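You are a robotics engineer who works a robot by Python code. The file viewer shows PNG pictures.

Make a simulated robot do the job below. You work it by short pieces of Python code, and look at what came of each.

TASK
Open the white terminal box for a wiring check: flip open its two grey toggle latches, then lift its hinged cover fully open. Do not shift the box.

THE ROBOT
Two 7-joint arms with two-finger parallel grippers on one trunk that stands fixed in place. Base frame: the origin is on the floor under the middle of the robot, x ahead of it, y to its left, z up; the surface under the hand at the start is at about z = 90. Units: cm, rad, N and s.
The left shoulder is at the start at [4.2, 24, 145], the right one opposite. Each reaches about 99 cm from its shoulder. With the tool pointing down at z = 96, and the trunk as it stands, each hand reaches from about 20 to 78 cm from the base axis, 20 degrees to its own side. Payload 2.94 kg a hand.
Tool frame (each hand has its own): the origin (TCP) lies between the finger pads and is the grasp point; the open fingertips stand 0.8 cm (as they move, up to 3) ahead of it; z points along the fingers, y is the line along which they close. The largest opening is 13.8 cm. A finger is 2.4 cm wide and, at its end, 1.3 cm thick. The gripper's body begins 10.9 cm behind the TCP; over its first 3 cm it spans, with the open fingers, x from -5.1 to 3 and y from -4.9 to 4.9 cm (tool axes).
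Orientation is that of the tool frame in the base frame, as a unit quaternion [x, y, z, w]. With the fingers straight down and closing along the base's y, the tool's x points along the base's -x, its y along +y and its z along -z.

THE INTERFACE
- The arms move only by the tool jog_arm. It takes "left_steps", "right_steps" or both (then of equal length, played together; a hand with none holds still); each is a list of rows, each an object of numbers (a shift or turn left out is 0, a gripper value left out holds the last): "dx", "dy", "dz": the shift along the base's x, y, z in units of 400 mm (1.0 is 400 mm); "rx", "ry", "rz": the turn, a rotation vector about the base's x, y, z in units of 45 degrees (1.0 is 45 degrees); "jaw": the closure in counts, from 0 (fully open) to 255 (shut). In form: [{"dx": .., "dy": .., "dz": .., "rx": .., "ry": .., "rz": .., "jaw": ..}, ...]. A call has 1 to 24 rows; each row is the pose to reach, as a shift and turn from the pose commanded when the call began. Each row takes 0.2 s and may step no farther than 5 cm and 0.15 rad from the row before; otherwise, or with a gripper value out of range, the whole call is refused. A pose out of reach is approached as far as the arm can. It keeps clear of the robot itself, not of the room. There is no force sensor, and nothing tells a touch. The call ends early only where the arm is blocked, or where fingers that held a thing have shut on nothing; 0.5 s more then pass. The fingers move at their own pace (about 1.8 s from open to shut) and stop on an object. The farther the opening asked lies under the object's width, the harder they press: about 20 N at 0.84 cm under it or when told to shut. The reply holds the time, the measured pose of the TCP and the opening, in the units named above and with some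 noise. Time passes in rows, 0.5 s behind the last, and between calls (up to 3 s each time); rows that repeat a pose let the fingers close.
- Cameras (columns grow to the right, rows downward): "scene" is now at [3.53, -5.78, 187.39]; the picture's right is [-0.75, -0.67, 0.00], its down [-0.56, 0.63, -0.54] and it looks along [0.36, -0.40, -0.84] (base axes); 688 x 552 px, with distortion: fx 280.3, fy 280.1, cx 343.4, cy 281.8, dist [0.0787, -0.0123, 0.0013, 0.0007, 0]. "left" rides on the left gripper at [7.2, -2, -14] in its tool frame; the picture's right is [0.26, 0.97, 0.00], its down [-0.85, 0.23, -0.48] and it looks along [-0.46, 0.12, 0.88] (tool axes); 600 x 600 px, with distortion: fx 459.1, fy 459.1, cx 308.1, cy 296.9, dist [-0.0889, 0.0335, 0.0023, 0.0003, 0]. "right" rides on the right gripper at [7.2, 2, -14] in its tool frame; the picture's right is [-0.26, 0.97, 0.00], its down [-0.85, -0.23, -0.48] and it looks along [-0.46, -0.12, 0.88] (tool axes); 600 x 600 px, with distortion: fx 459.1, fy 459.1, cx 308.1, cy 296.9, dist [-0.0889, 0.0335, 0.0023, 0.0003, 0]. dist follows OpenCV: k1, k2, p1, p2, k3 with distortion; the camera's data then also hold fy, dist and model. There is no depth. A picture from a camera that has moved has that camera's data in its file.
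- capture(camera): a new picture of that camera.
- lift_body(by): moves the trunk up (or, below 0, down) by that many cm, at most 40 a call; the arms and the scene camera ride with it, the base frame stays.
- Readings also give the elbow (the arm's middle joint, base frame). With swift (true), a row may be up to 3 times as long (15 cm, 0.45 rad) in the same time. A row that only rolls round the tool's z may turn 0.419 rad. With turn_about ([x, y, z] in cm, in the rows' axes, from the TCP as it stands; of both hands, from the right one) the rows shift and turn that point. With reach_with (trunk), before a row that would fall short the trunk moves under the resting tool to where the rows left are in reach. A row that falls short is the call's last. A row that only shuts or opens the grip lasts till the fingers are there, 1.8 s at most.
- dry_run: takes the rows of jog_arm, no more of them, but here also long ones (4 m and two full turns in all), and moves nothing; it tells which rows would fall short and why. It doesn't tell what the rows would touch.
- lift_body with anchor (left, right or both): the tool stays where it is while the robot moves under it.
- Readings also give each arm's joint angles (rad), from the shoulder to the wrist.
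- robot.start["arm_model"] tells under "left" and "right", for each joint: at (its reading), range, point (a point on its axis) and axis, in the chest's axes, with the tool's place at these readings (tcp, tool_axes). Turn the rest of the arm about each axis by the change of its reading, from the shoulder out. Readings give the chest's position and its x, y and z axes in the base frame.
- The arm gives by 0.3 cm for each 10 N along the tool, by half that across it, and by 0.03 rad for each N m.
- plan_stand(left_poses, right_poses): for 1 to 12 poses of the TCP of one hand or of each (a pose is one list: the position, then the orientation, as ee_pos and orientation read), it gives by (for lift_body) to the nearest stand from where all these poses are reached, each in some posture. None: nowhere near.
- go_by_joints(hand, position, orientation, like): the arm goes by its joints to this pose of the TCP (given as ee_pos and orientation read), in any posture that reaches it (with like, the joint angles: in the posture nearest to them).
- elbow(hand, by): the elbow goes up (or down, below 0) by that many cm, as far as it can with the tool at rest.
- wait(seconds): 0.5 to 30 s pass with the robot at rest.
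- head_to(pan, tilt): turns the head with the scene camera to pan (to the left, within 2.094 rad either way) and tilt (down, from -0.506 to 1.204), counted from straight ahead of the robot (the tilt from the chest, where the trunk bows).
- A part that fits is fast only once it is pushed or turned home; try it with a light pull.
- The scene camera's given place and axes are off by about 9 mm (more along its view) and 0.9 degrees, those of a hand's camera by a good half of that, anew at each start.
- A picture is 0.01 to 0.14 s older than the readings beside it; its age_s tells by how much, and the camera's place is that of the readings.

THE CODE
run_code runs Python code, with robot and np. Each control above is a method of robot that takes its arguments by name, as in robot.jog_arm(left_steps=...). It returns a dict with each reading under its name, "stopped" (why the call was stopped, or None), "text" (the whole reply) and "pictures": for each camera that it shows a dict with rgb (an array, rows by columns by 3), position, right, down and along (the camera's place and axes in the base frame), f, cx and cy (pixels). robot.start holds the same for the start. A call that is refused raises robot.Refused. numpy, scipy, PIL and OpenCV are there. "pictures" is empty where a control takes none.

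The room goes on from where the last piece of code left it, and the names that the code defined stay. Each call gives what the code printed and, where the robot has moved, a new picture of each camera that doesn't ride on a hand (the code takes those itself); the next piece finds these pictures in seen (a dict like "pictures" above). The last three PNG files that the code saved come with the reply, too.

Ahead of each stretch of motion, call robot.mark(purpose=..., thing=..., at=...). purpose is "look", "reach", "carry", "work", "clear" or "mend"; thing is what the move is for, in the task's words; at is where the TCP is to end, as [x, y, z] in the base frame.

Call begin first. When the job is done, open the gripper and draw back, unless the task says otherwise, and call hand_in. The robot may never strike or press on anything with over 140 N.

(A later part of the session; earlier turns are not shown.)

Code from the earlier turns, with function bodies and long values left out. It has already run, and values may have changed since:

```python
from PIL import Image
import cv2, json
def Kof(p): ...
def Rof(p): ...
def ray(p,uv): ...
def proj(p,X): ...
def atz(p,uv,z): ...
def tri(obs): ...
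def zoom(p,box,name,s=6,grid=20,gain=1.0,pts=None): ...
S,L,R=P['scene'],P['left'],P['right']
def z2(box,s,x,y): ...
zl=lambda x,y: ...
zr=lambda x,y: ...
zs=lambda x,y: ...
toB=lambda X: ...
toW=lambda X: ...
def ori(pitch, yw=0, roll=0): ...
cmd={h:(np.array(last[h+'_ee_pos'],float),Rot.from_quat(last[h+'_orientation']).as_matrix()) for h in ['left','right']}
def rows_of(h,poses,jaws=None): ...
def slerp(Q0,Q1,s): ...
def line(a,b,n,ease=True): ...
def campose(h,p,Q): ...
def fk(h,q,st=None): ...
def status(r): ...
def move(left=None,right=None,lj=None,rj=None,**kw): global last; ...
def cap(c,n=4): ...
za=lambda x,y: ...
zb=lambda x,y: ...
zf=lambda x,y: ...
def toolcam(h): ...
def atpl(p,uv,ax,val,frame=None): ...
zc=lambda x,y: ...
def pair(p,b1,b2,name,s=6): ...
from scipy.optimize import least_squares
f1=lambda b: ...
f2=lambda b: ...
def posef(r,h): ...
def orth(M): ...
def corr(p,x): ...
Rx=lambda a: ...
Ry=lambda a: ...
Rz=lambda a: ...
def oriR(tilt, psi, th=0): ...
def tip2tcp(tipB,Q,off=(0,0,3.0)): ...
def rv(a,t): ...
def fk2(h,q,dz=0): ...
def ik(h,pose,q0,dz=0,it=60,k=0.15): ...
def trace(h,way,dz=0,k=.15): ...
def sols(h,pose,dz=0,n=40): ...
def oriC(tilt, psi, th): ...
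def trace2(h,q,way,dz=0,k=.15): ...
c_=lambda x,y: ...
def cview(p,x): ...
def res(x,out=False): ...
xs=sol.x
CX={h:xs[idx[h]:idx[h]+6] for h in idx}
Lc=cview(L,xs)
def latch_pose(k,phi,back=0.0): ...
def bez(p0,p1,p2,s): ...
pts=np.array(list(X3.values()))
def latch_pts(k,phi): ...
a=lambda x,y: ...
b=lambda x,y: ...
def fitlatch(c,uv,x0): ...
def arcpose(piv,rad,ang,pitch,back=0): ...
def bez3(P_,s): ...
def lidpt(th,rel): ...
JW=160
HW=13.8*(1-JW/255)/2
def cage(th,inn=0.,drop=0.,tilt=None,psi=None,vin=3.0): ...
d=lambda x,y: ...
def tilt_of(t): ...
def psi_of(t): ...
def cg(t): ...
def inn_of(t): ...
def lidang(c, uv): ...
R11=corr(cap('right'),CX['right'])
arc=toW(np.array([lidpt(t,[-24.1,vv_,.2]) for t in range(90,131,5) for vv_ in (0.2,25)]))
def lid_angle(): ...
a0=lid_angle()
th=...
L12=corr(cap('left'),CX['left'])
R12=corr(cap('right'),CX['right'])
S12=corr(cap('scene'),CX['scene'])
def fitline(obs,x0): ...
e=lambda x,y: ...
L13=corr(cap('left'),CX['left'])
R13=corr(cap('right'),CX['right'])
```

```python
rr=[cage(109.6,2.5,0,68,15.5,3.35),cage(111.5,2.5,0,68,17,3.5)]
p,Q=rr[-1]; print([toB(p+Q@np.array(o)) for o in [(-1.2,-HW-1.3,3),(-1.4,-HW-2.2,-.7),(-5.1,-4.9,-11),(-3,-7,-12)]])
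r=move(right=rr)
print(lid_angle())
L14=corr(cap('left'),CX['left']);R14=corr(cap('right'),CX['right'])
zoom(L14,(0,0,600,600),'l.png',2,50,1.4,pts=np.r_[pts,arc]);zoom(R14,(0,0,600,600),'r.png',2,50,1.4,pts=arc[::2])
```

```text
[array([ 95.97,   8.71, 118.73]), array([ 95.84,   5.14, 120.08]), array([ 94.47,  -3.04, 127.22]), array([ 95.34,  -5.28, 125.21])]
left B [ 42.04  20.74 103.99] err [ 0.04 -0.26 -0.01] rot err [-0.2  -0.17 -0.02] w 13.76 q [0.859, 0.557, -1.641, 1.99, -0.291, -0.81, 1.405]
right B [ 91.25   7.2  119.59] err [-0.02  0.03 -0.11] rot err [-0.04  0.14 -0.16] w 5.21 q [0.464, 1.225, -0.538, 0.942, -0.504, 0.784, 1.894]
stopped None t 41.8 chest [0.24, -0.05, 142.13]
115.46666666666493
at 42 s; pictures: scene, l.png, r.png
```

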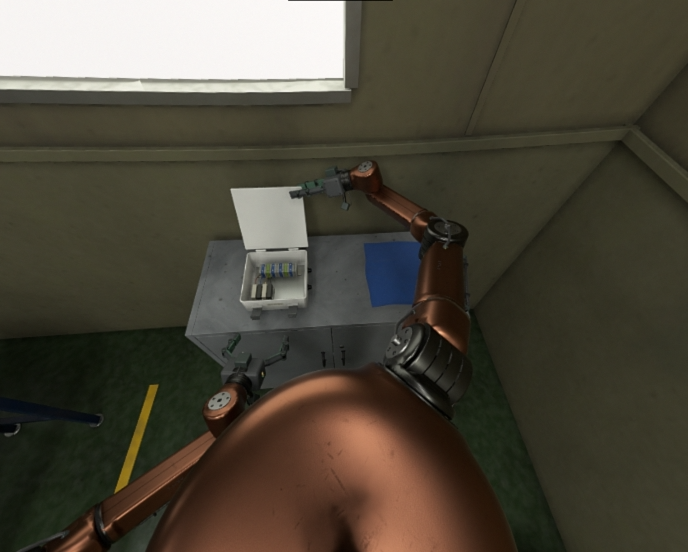

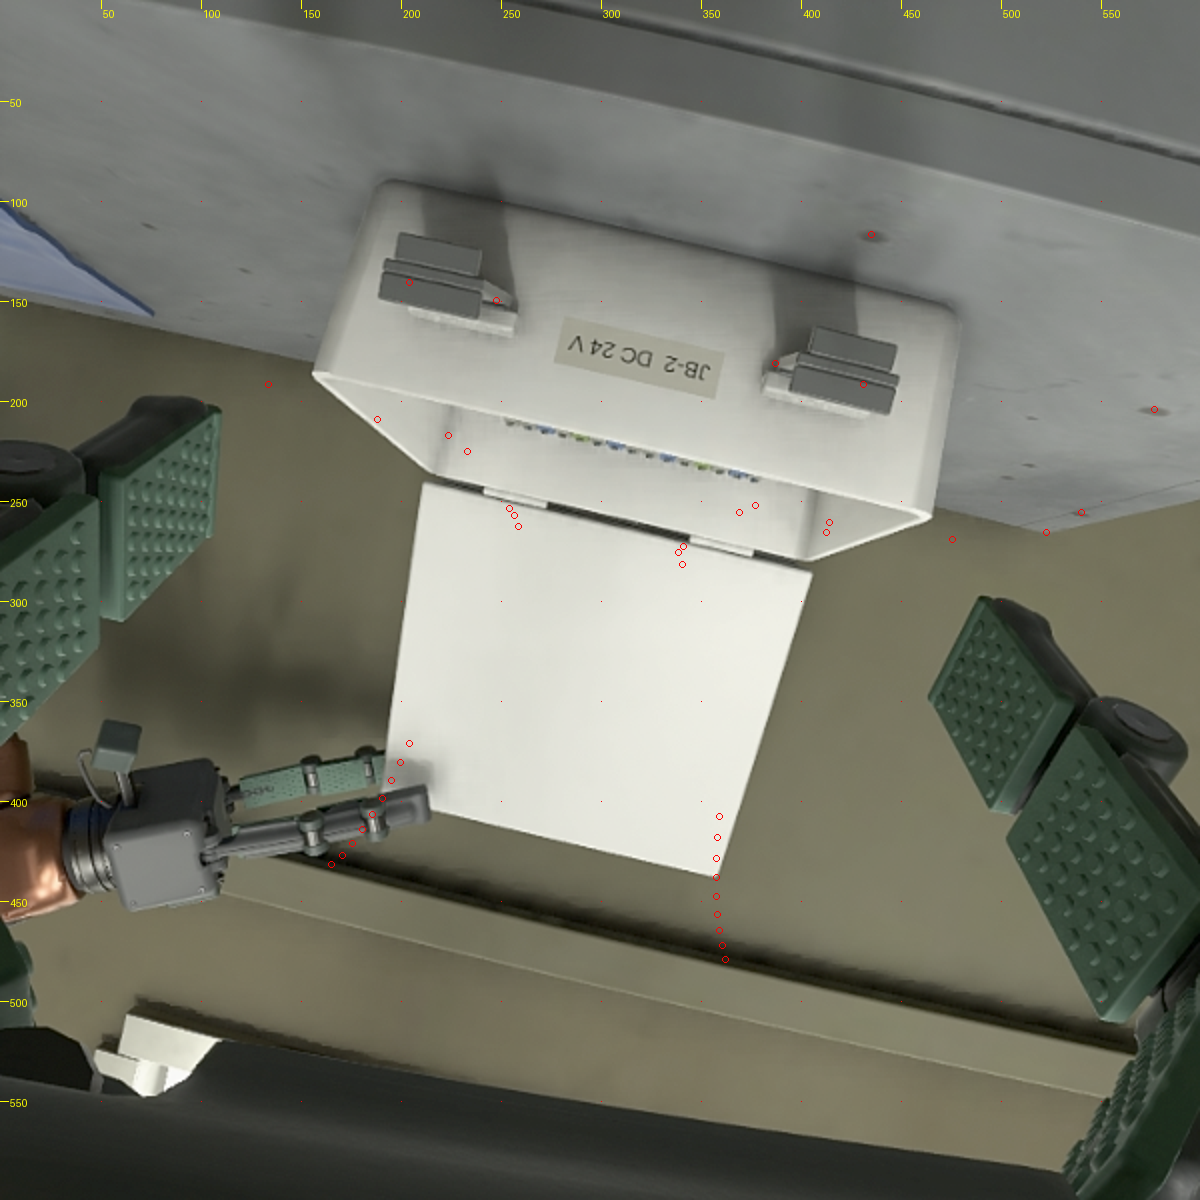

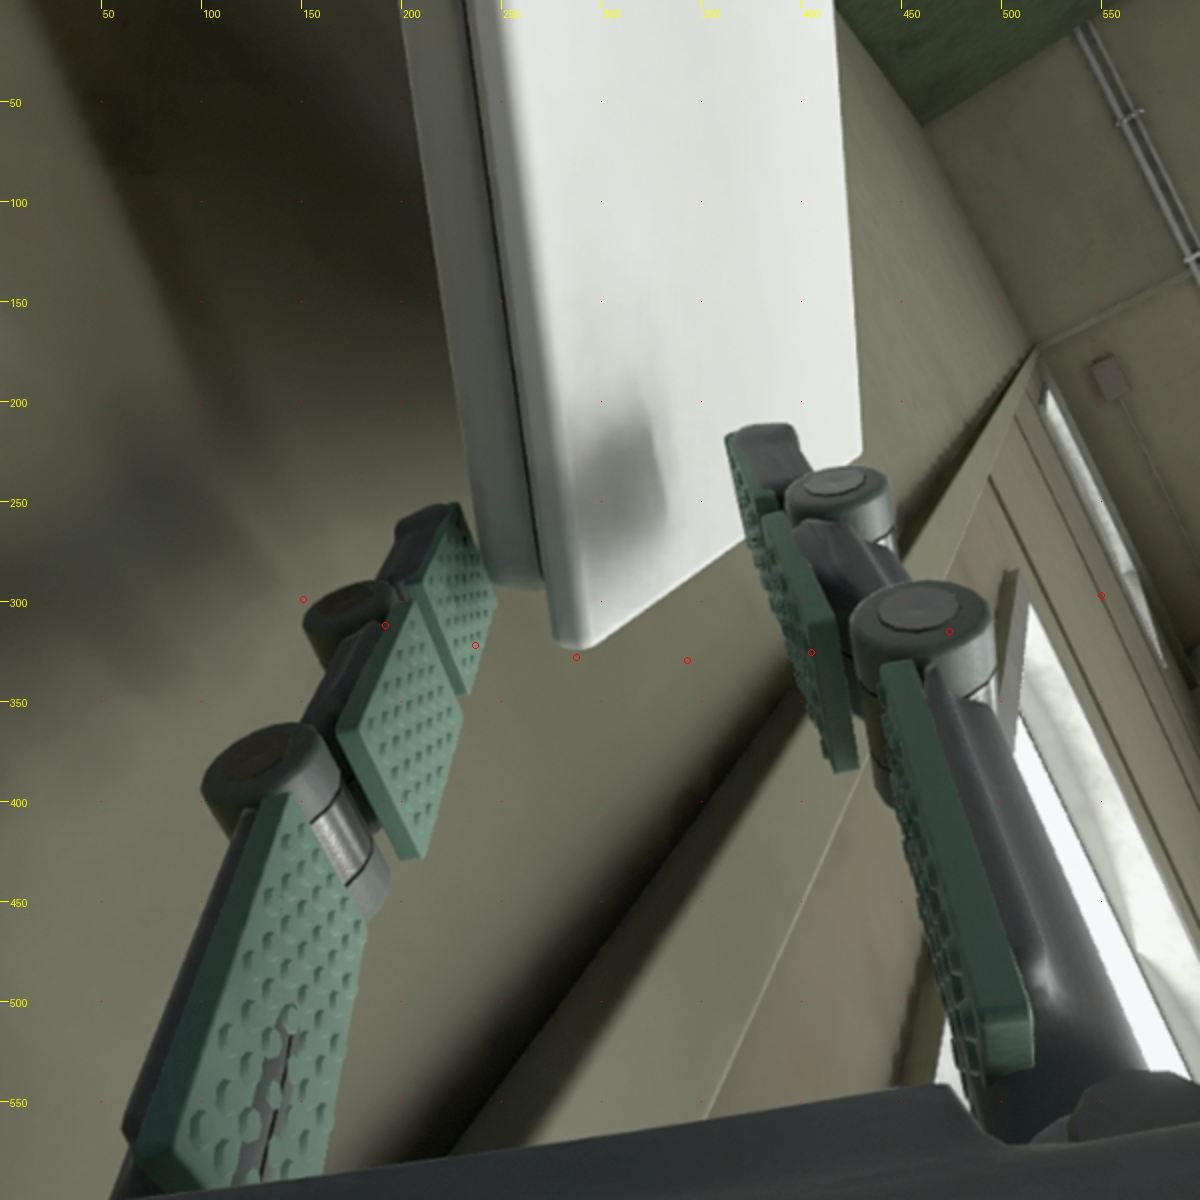

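```python
from scipy.optimize import brentq
Rc=cview(R,xs)
print('wall',[atpl(Lc,q,2,0,'B') for q in [(250,295),(450,572)]],[atpl(Rc,q,2,0,'B') for q in [(62,82),(148,128)]],atpl(R14,zf(835,3),2,0,'B'))
def lowpose(t):
    f=lambda i:cage(t,i,0,68,17,3.5)
    def umax(i):
        p,Q=f(i); return max(toB(p+Q@np.array(o))[0] for o in [(-1.2,-HW-1.3,3),(-1.4,-HW-2.2,-.7),(-5.1,-4.9,-11),(-3,-7,-12)])
    i=brentq(lambda i:umax(i)-96.1,0,14); return f(i),i
th=111.5; an=lid_angle()
while th<124:
    rr=[lowpose(th+1.7)[0],lowpose(th+3.3)[0]]; th+=3.3
    r=move(right=rr); a2=lid_angle(); print('cmd',th,'inn',lowpose(th)[1],'lid',a2)
    done=a2-an<2.3; an=a2
    if done or r['stopped']: break
L15=corr(cap('left'),CX['left']);R15=corr(cap('right'),CX['right'])
zoom(L15,(0,0,600,600),'l.png',2,50,1.4,pts=np.r_[pts,arc]);zoom(R15,(0,0,600,600),'r.png',2,50,1.6,pts=arc[::2])
```

```text
wall [array([98.93, 87.62,  0.  ]), array([101.43, 308.14,   0.  ])] [array([  96.92, -103.99,    0.  ]), array([ 97.1 , -73.48,   0.  ])] [ 99.44 310.12   0.  ]
left B [ 42.02  20.75 104.  ] err [ 0.02 -0.25  0.  ] rot err [-0.3  -0.2  -0.07] w 13.76 q [0.859, 0.557, -1.641, 1.99, -0.291, -0.81, 1.405]
right B [ 91.5    7.17 116.94] err [ 0.08  0.07 -0.06] rot err [ 0.03  0.06 -0.05] w 5.21 q [0.464, 1.18, -0.55, 0.894, -0.483, 0.791, 1.89]
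stopped None t 42.9 chest [0.22, -0.03, 142.13]
cmd 114.8 inn 4.805035874155677 lid 117.19999999999817
at 43 s; pictures: scene, l.png, r.png
```

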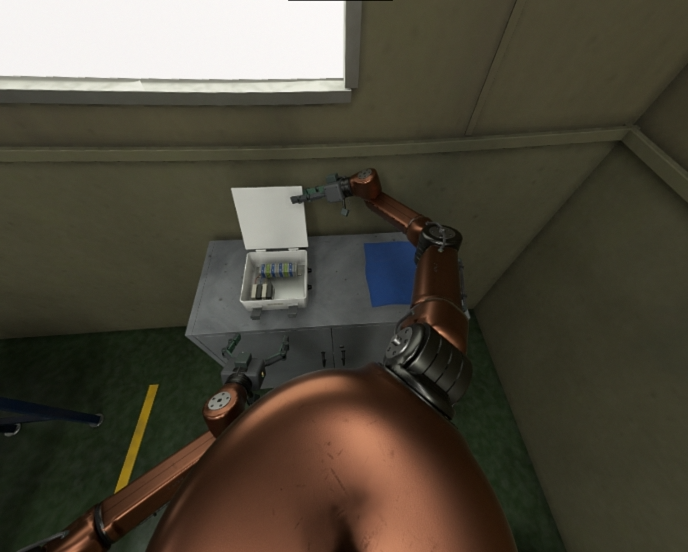

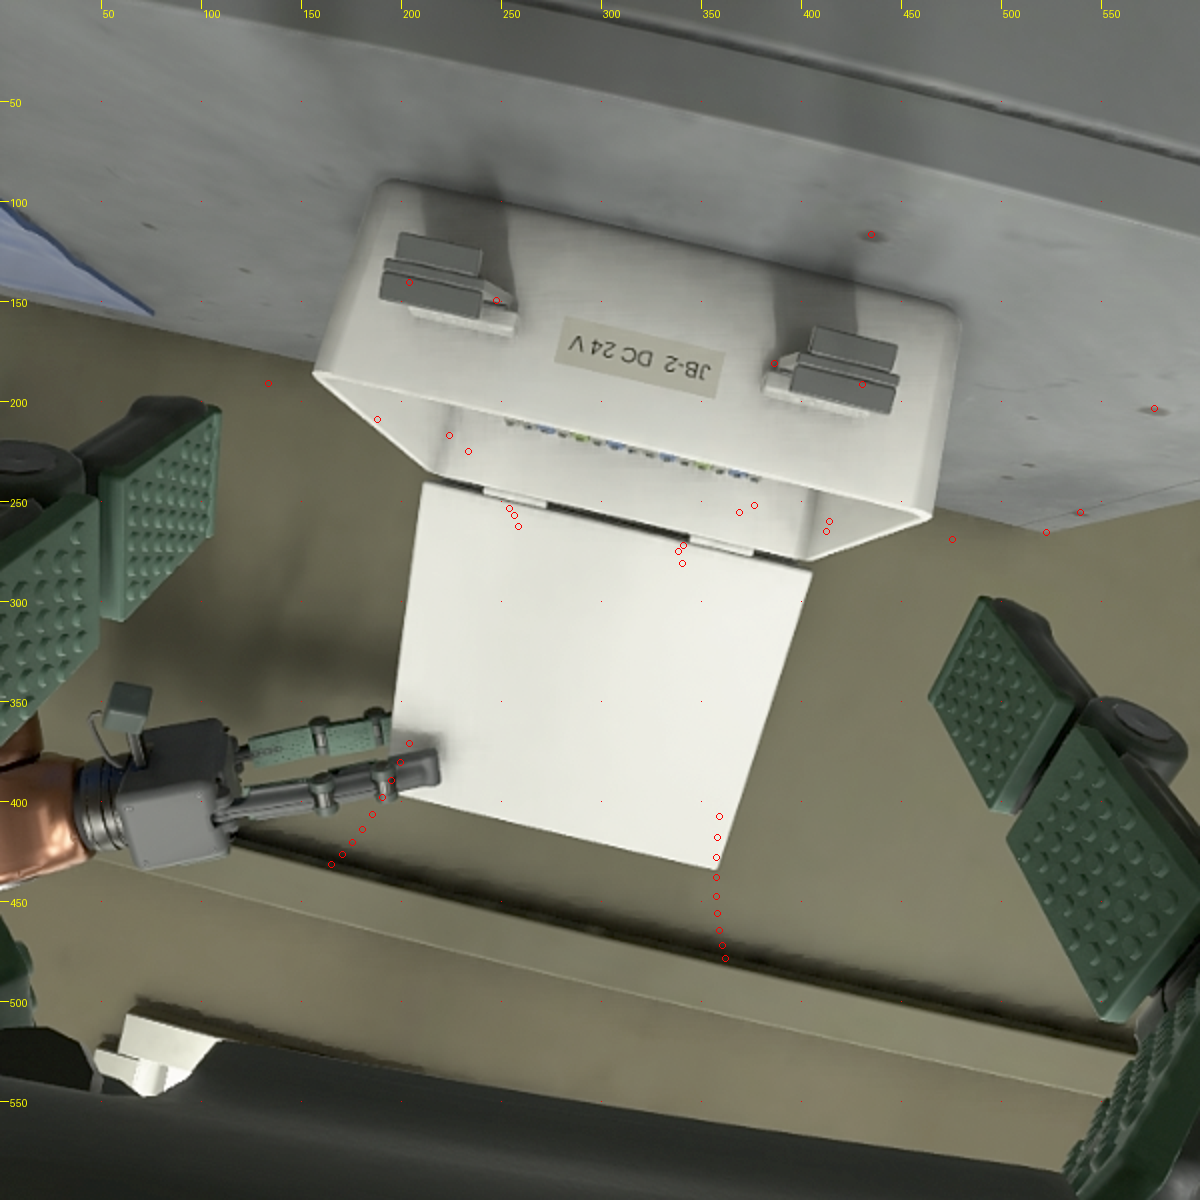

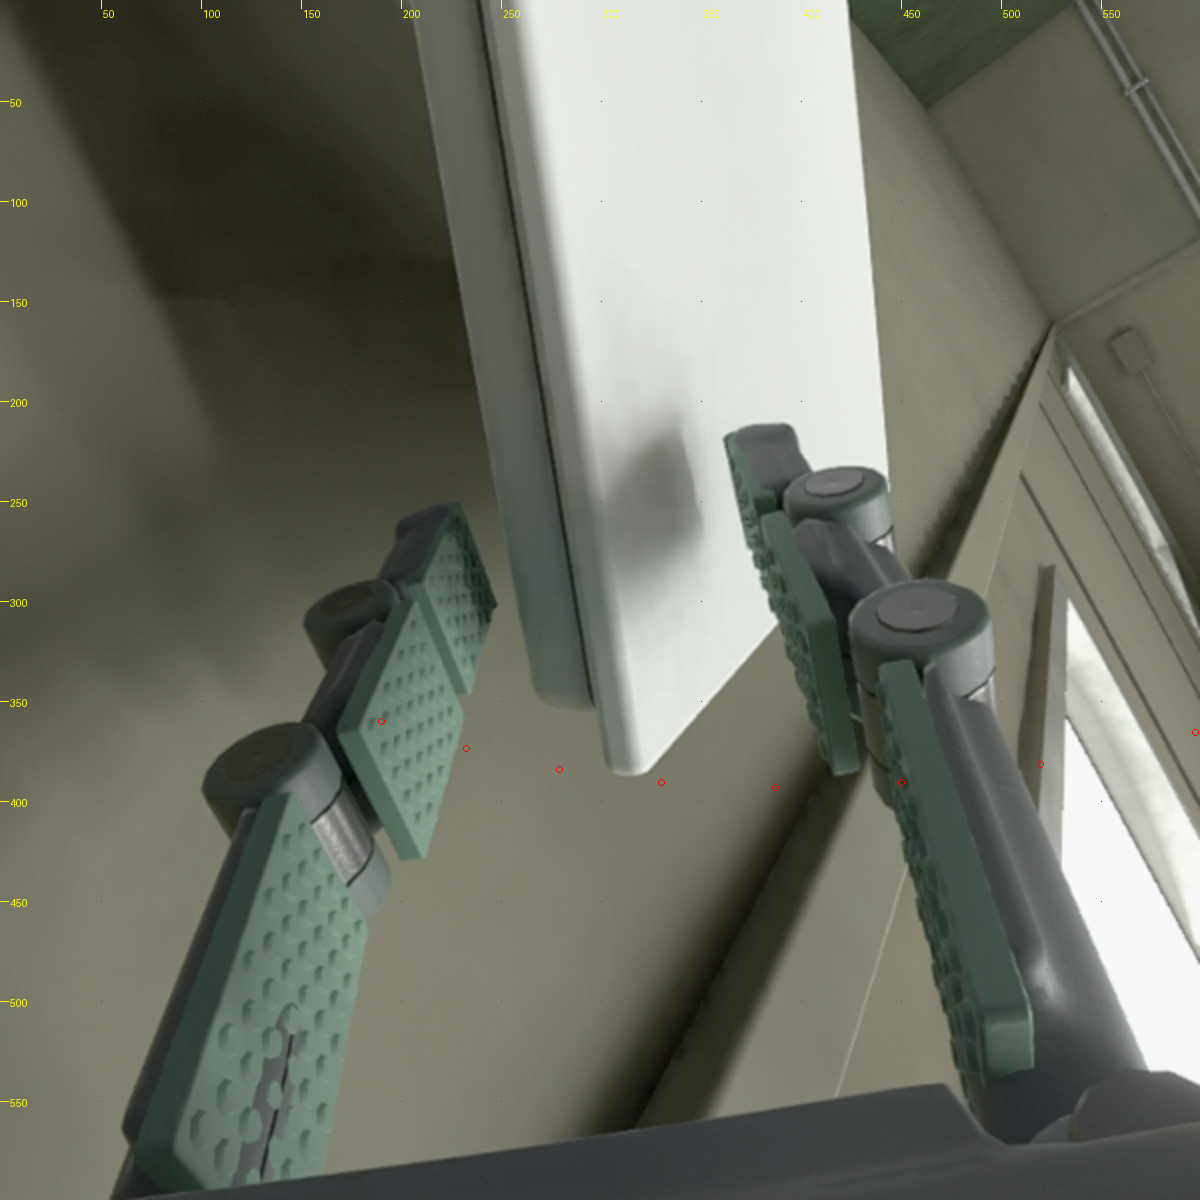

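```python
p0,Q0=cmd['right']; end=toW([77,-9,122])
N=11; ss=[0.4*s+0.6*(3*s*s-2*s**3) for s in np.arange(1,N+1)/N]
rr=[(bez3([p0,p0+toW([0,-9,1.5]),p0+toW([-5,-13,3.5]),end],s),Q0) for s in ss]
jw=[JW if toB(p)[0]>87.5 else 0 for p,Q in rr]
print([toB(p-p0).round(1).tolist() for p,Q in rr],jw)
t=robot.dry_run(right_steps=rows_of('right',rr))['text'];print(t)
if t.startswith('every'):
    robot.mark(purpose='clear',thing='hinged cover',at=list(map(float,end)))
    r=move(right=rr,rj=jw)
print(lid_angle())
L16=corr(cap('left'),CX['left']);S16=cap('scene')
zoom(L16,(0,0,600,600),'l.png',2,50,1.4,pts=pts)
zoom(S,(200,175,340,335),'a.png',5,20,1.3);zoom(S16,(200,175,340,335),'b.png',5,20,1.3)
im=Image.new('RGB',(1400,800));im.paste(Image.open('a.png'),(0,0));im.paste(Image.open('b.png'),(700,0))
import os;os.remove('a.png');os.remove('b.png');im.save('s.png')
```

```text
[[-0.0, -1.3, 0.2], [-0.2, -3.1, 0.6], [-0.7, -5.2, 1.0], [-1.6, -7.3, 1.6], [-2.9, -9.3, 2.2], [-4.6, -11.1, 2.8], [-6.6, -12.6, 3.4], [-8.9, -13.9, 4.0], [-11.1, -14.9, 4.4], [-13.0, -15.6, 4.8], [-14.4, -16.1, 5.0]] [160, 160, 160, 160, 160, 0, 0, 0, 0, 0, 0]
every row is in reach
left B [ 42.03  20.76 103.98] err [ 0.03 -0.24 -0.02] rot err [-0.3  -0.2  -0.07] w 13.76 q [0.86, 0.557, -1.641, 1.991, -0.291, -0.81, 1.405]
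right B [ 77.09  -8.85 122.07] err [0.09 0.15 0.07] rot err [-0.13  0.09  0.06] w 13.79 q [-0.564, 1.384, 0.215, 1.538, -0.323, 0.7, 1.829]
stopped None t 45.7 chest [0.25, -0.04, 142.11]
117.19999999999817
at 46 s; pictures: scene, l.png, s.png
```

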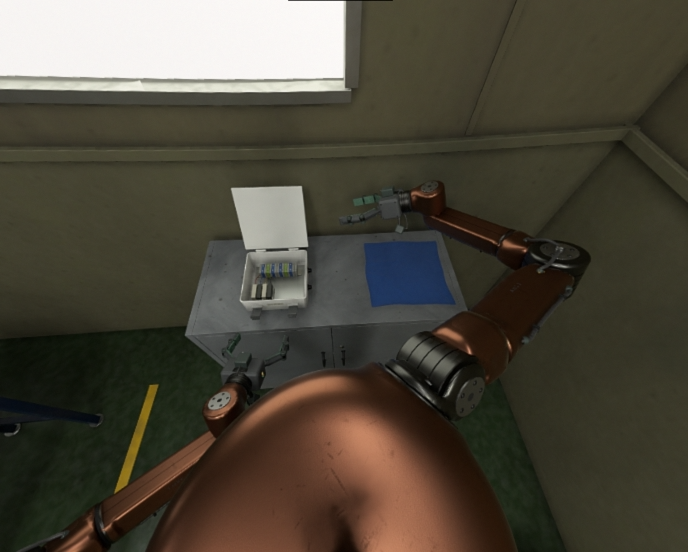

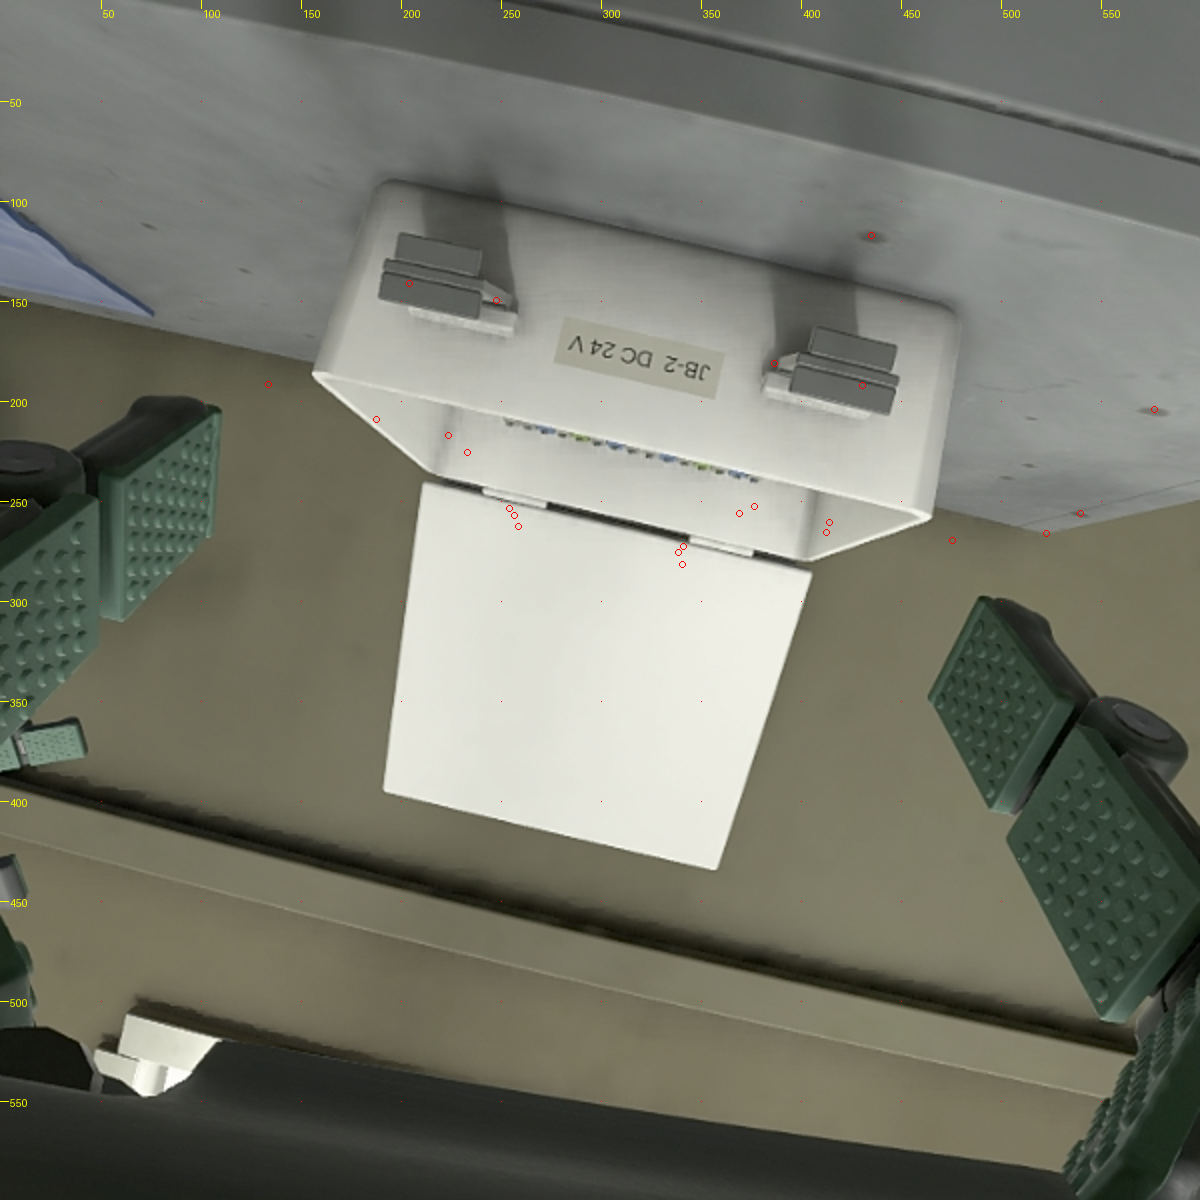

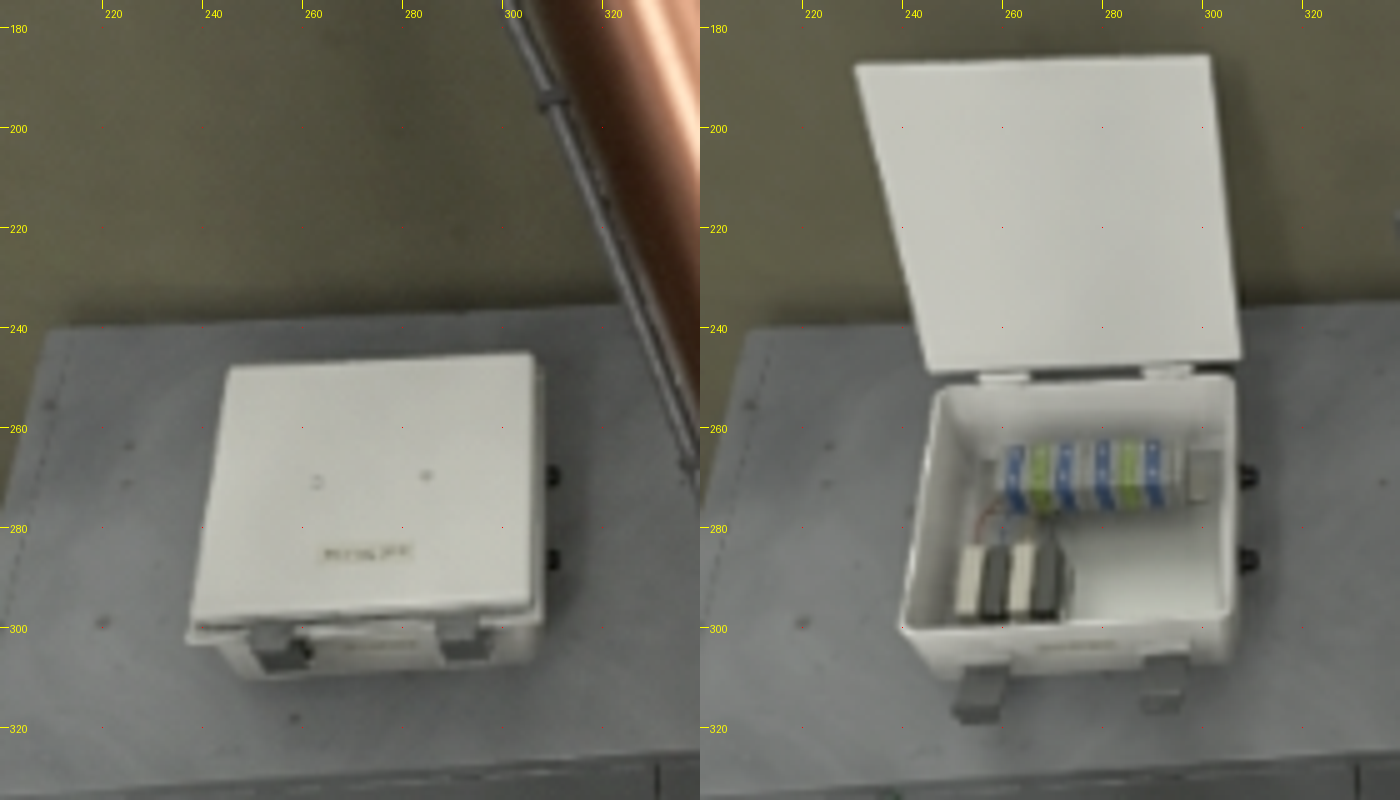

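Request:
hand_in()

```text
Handed in.
```

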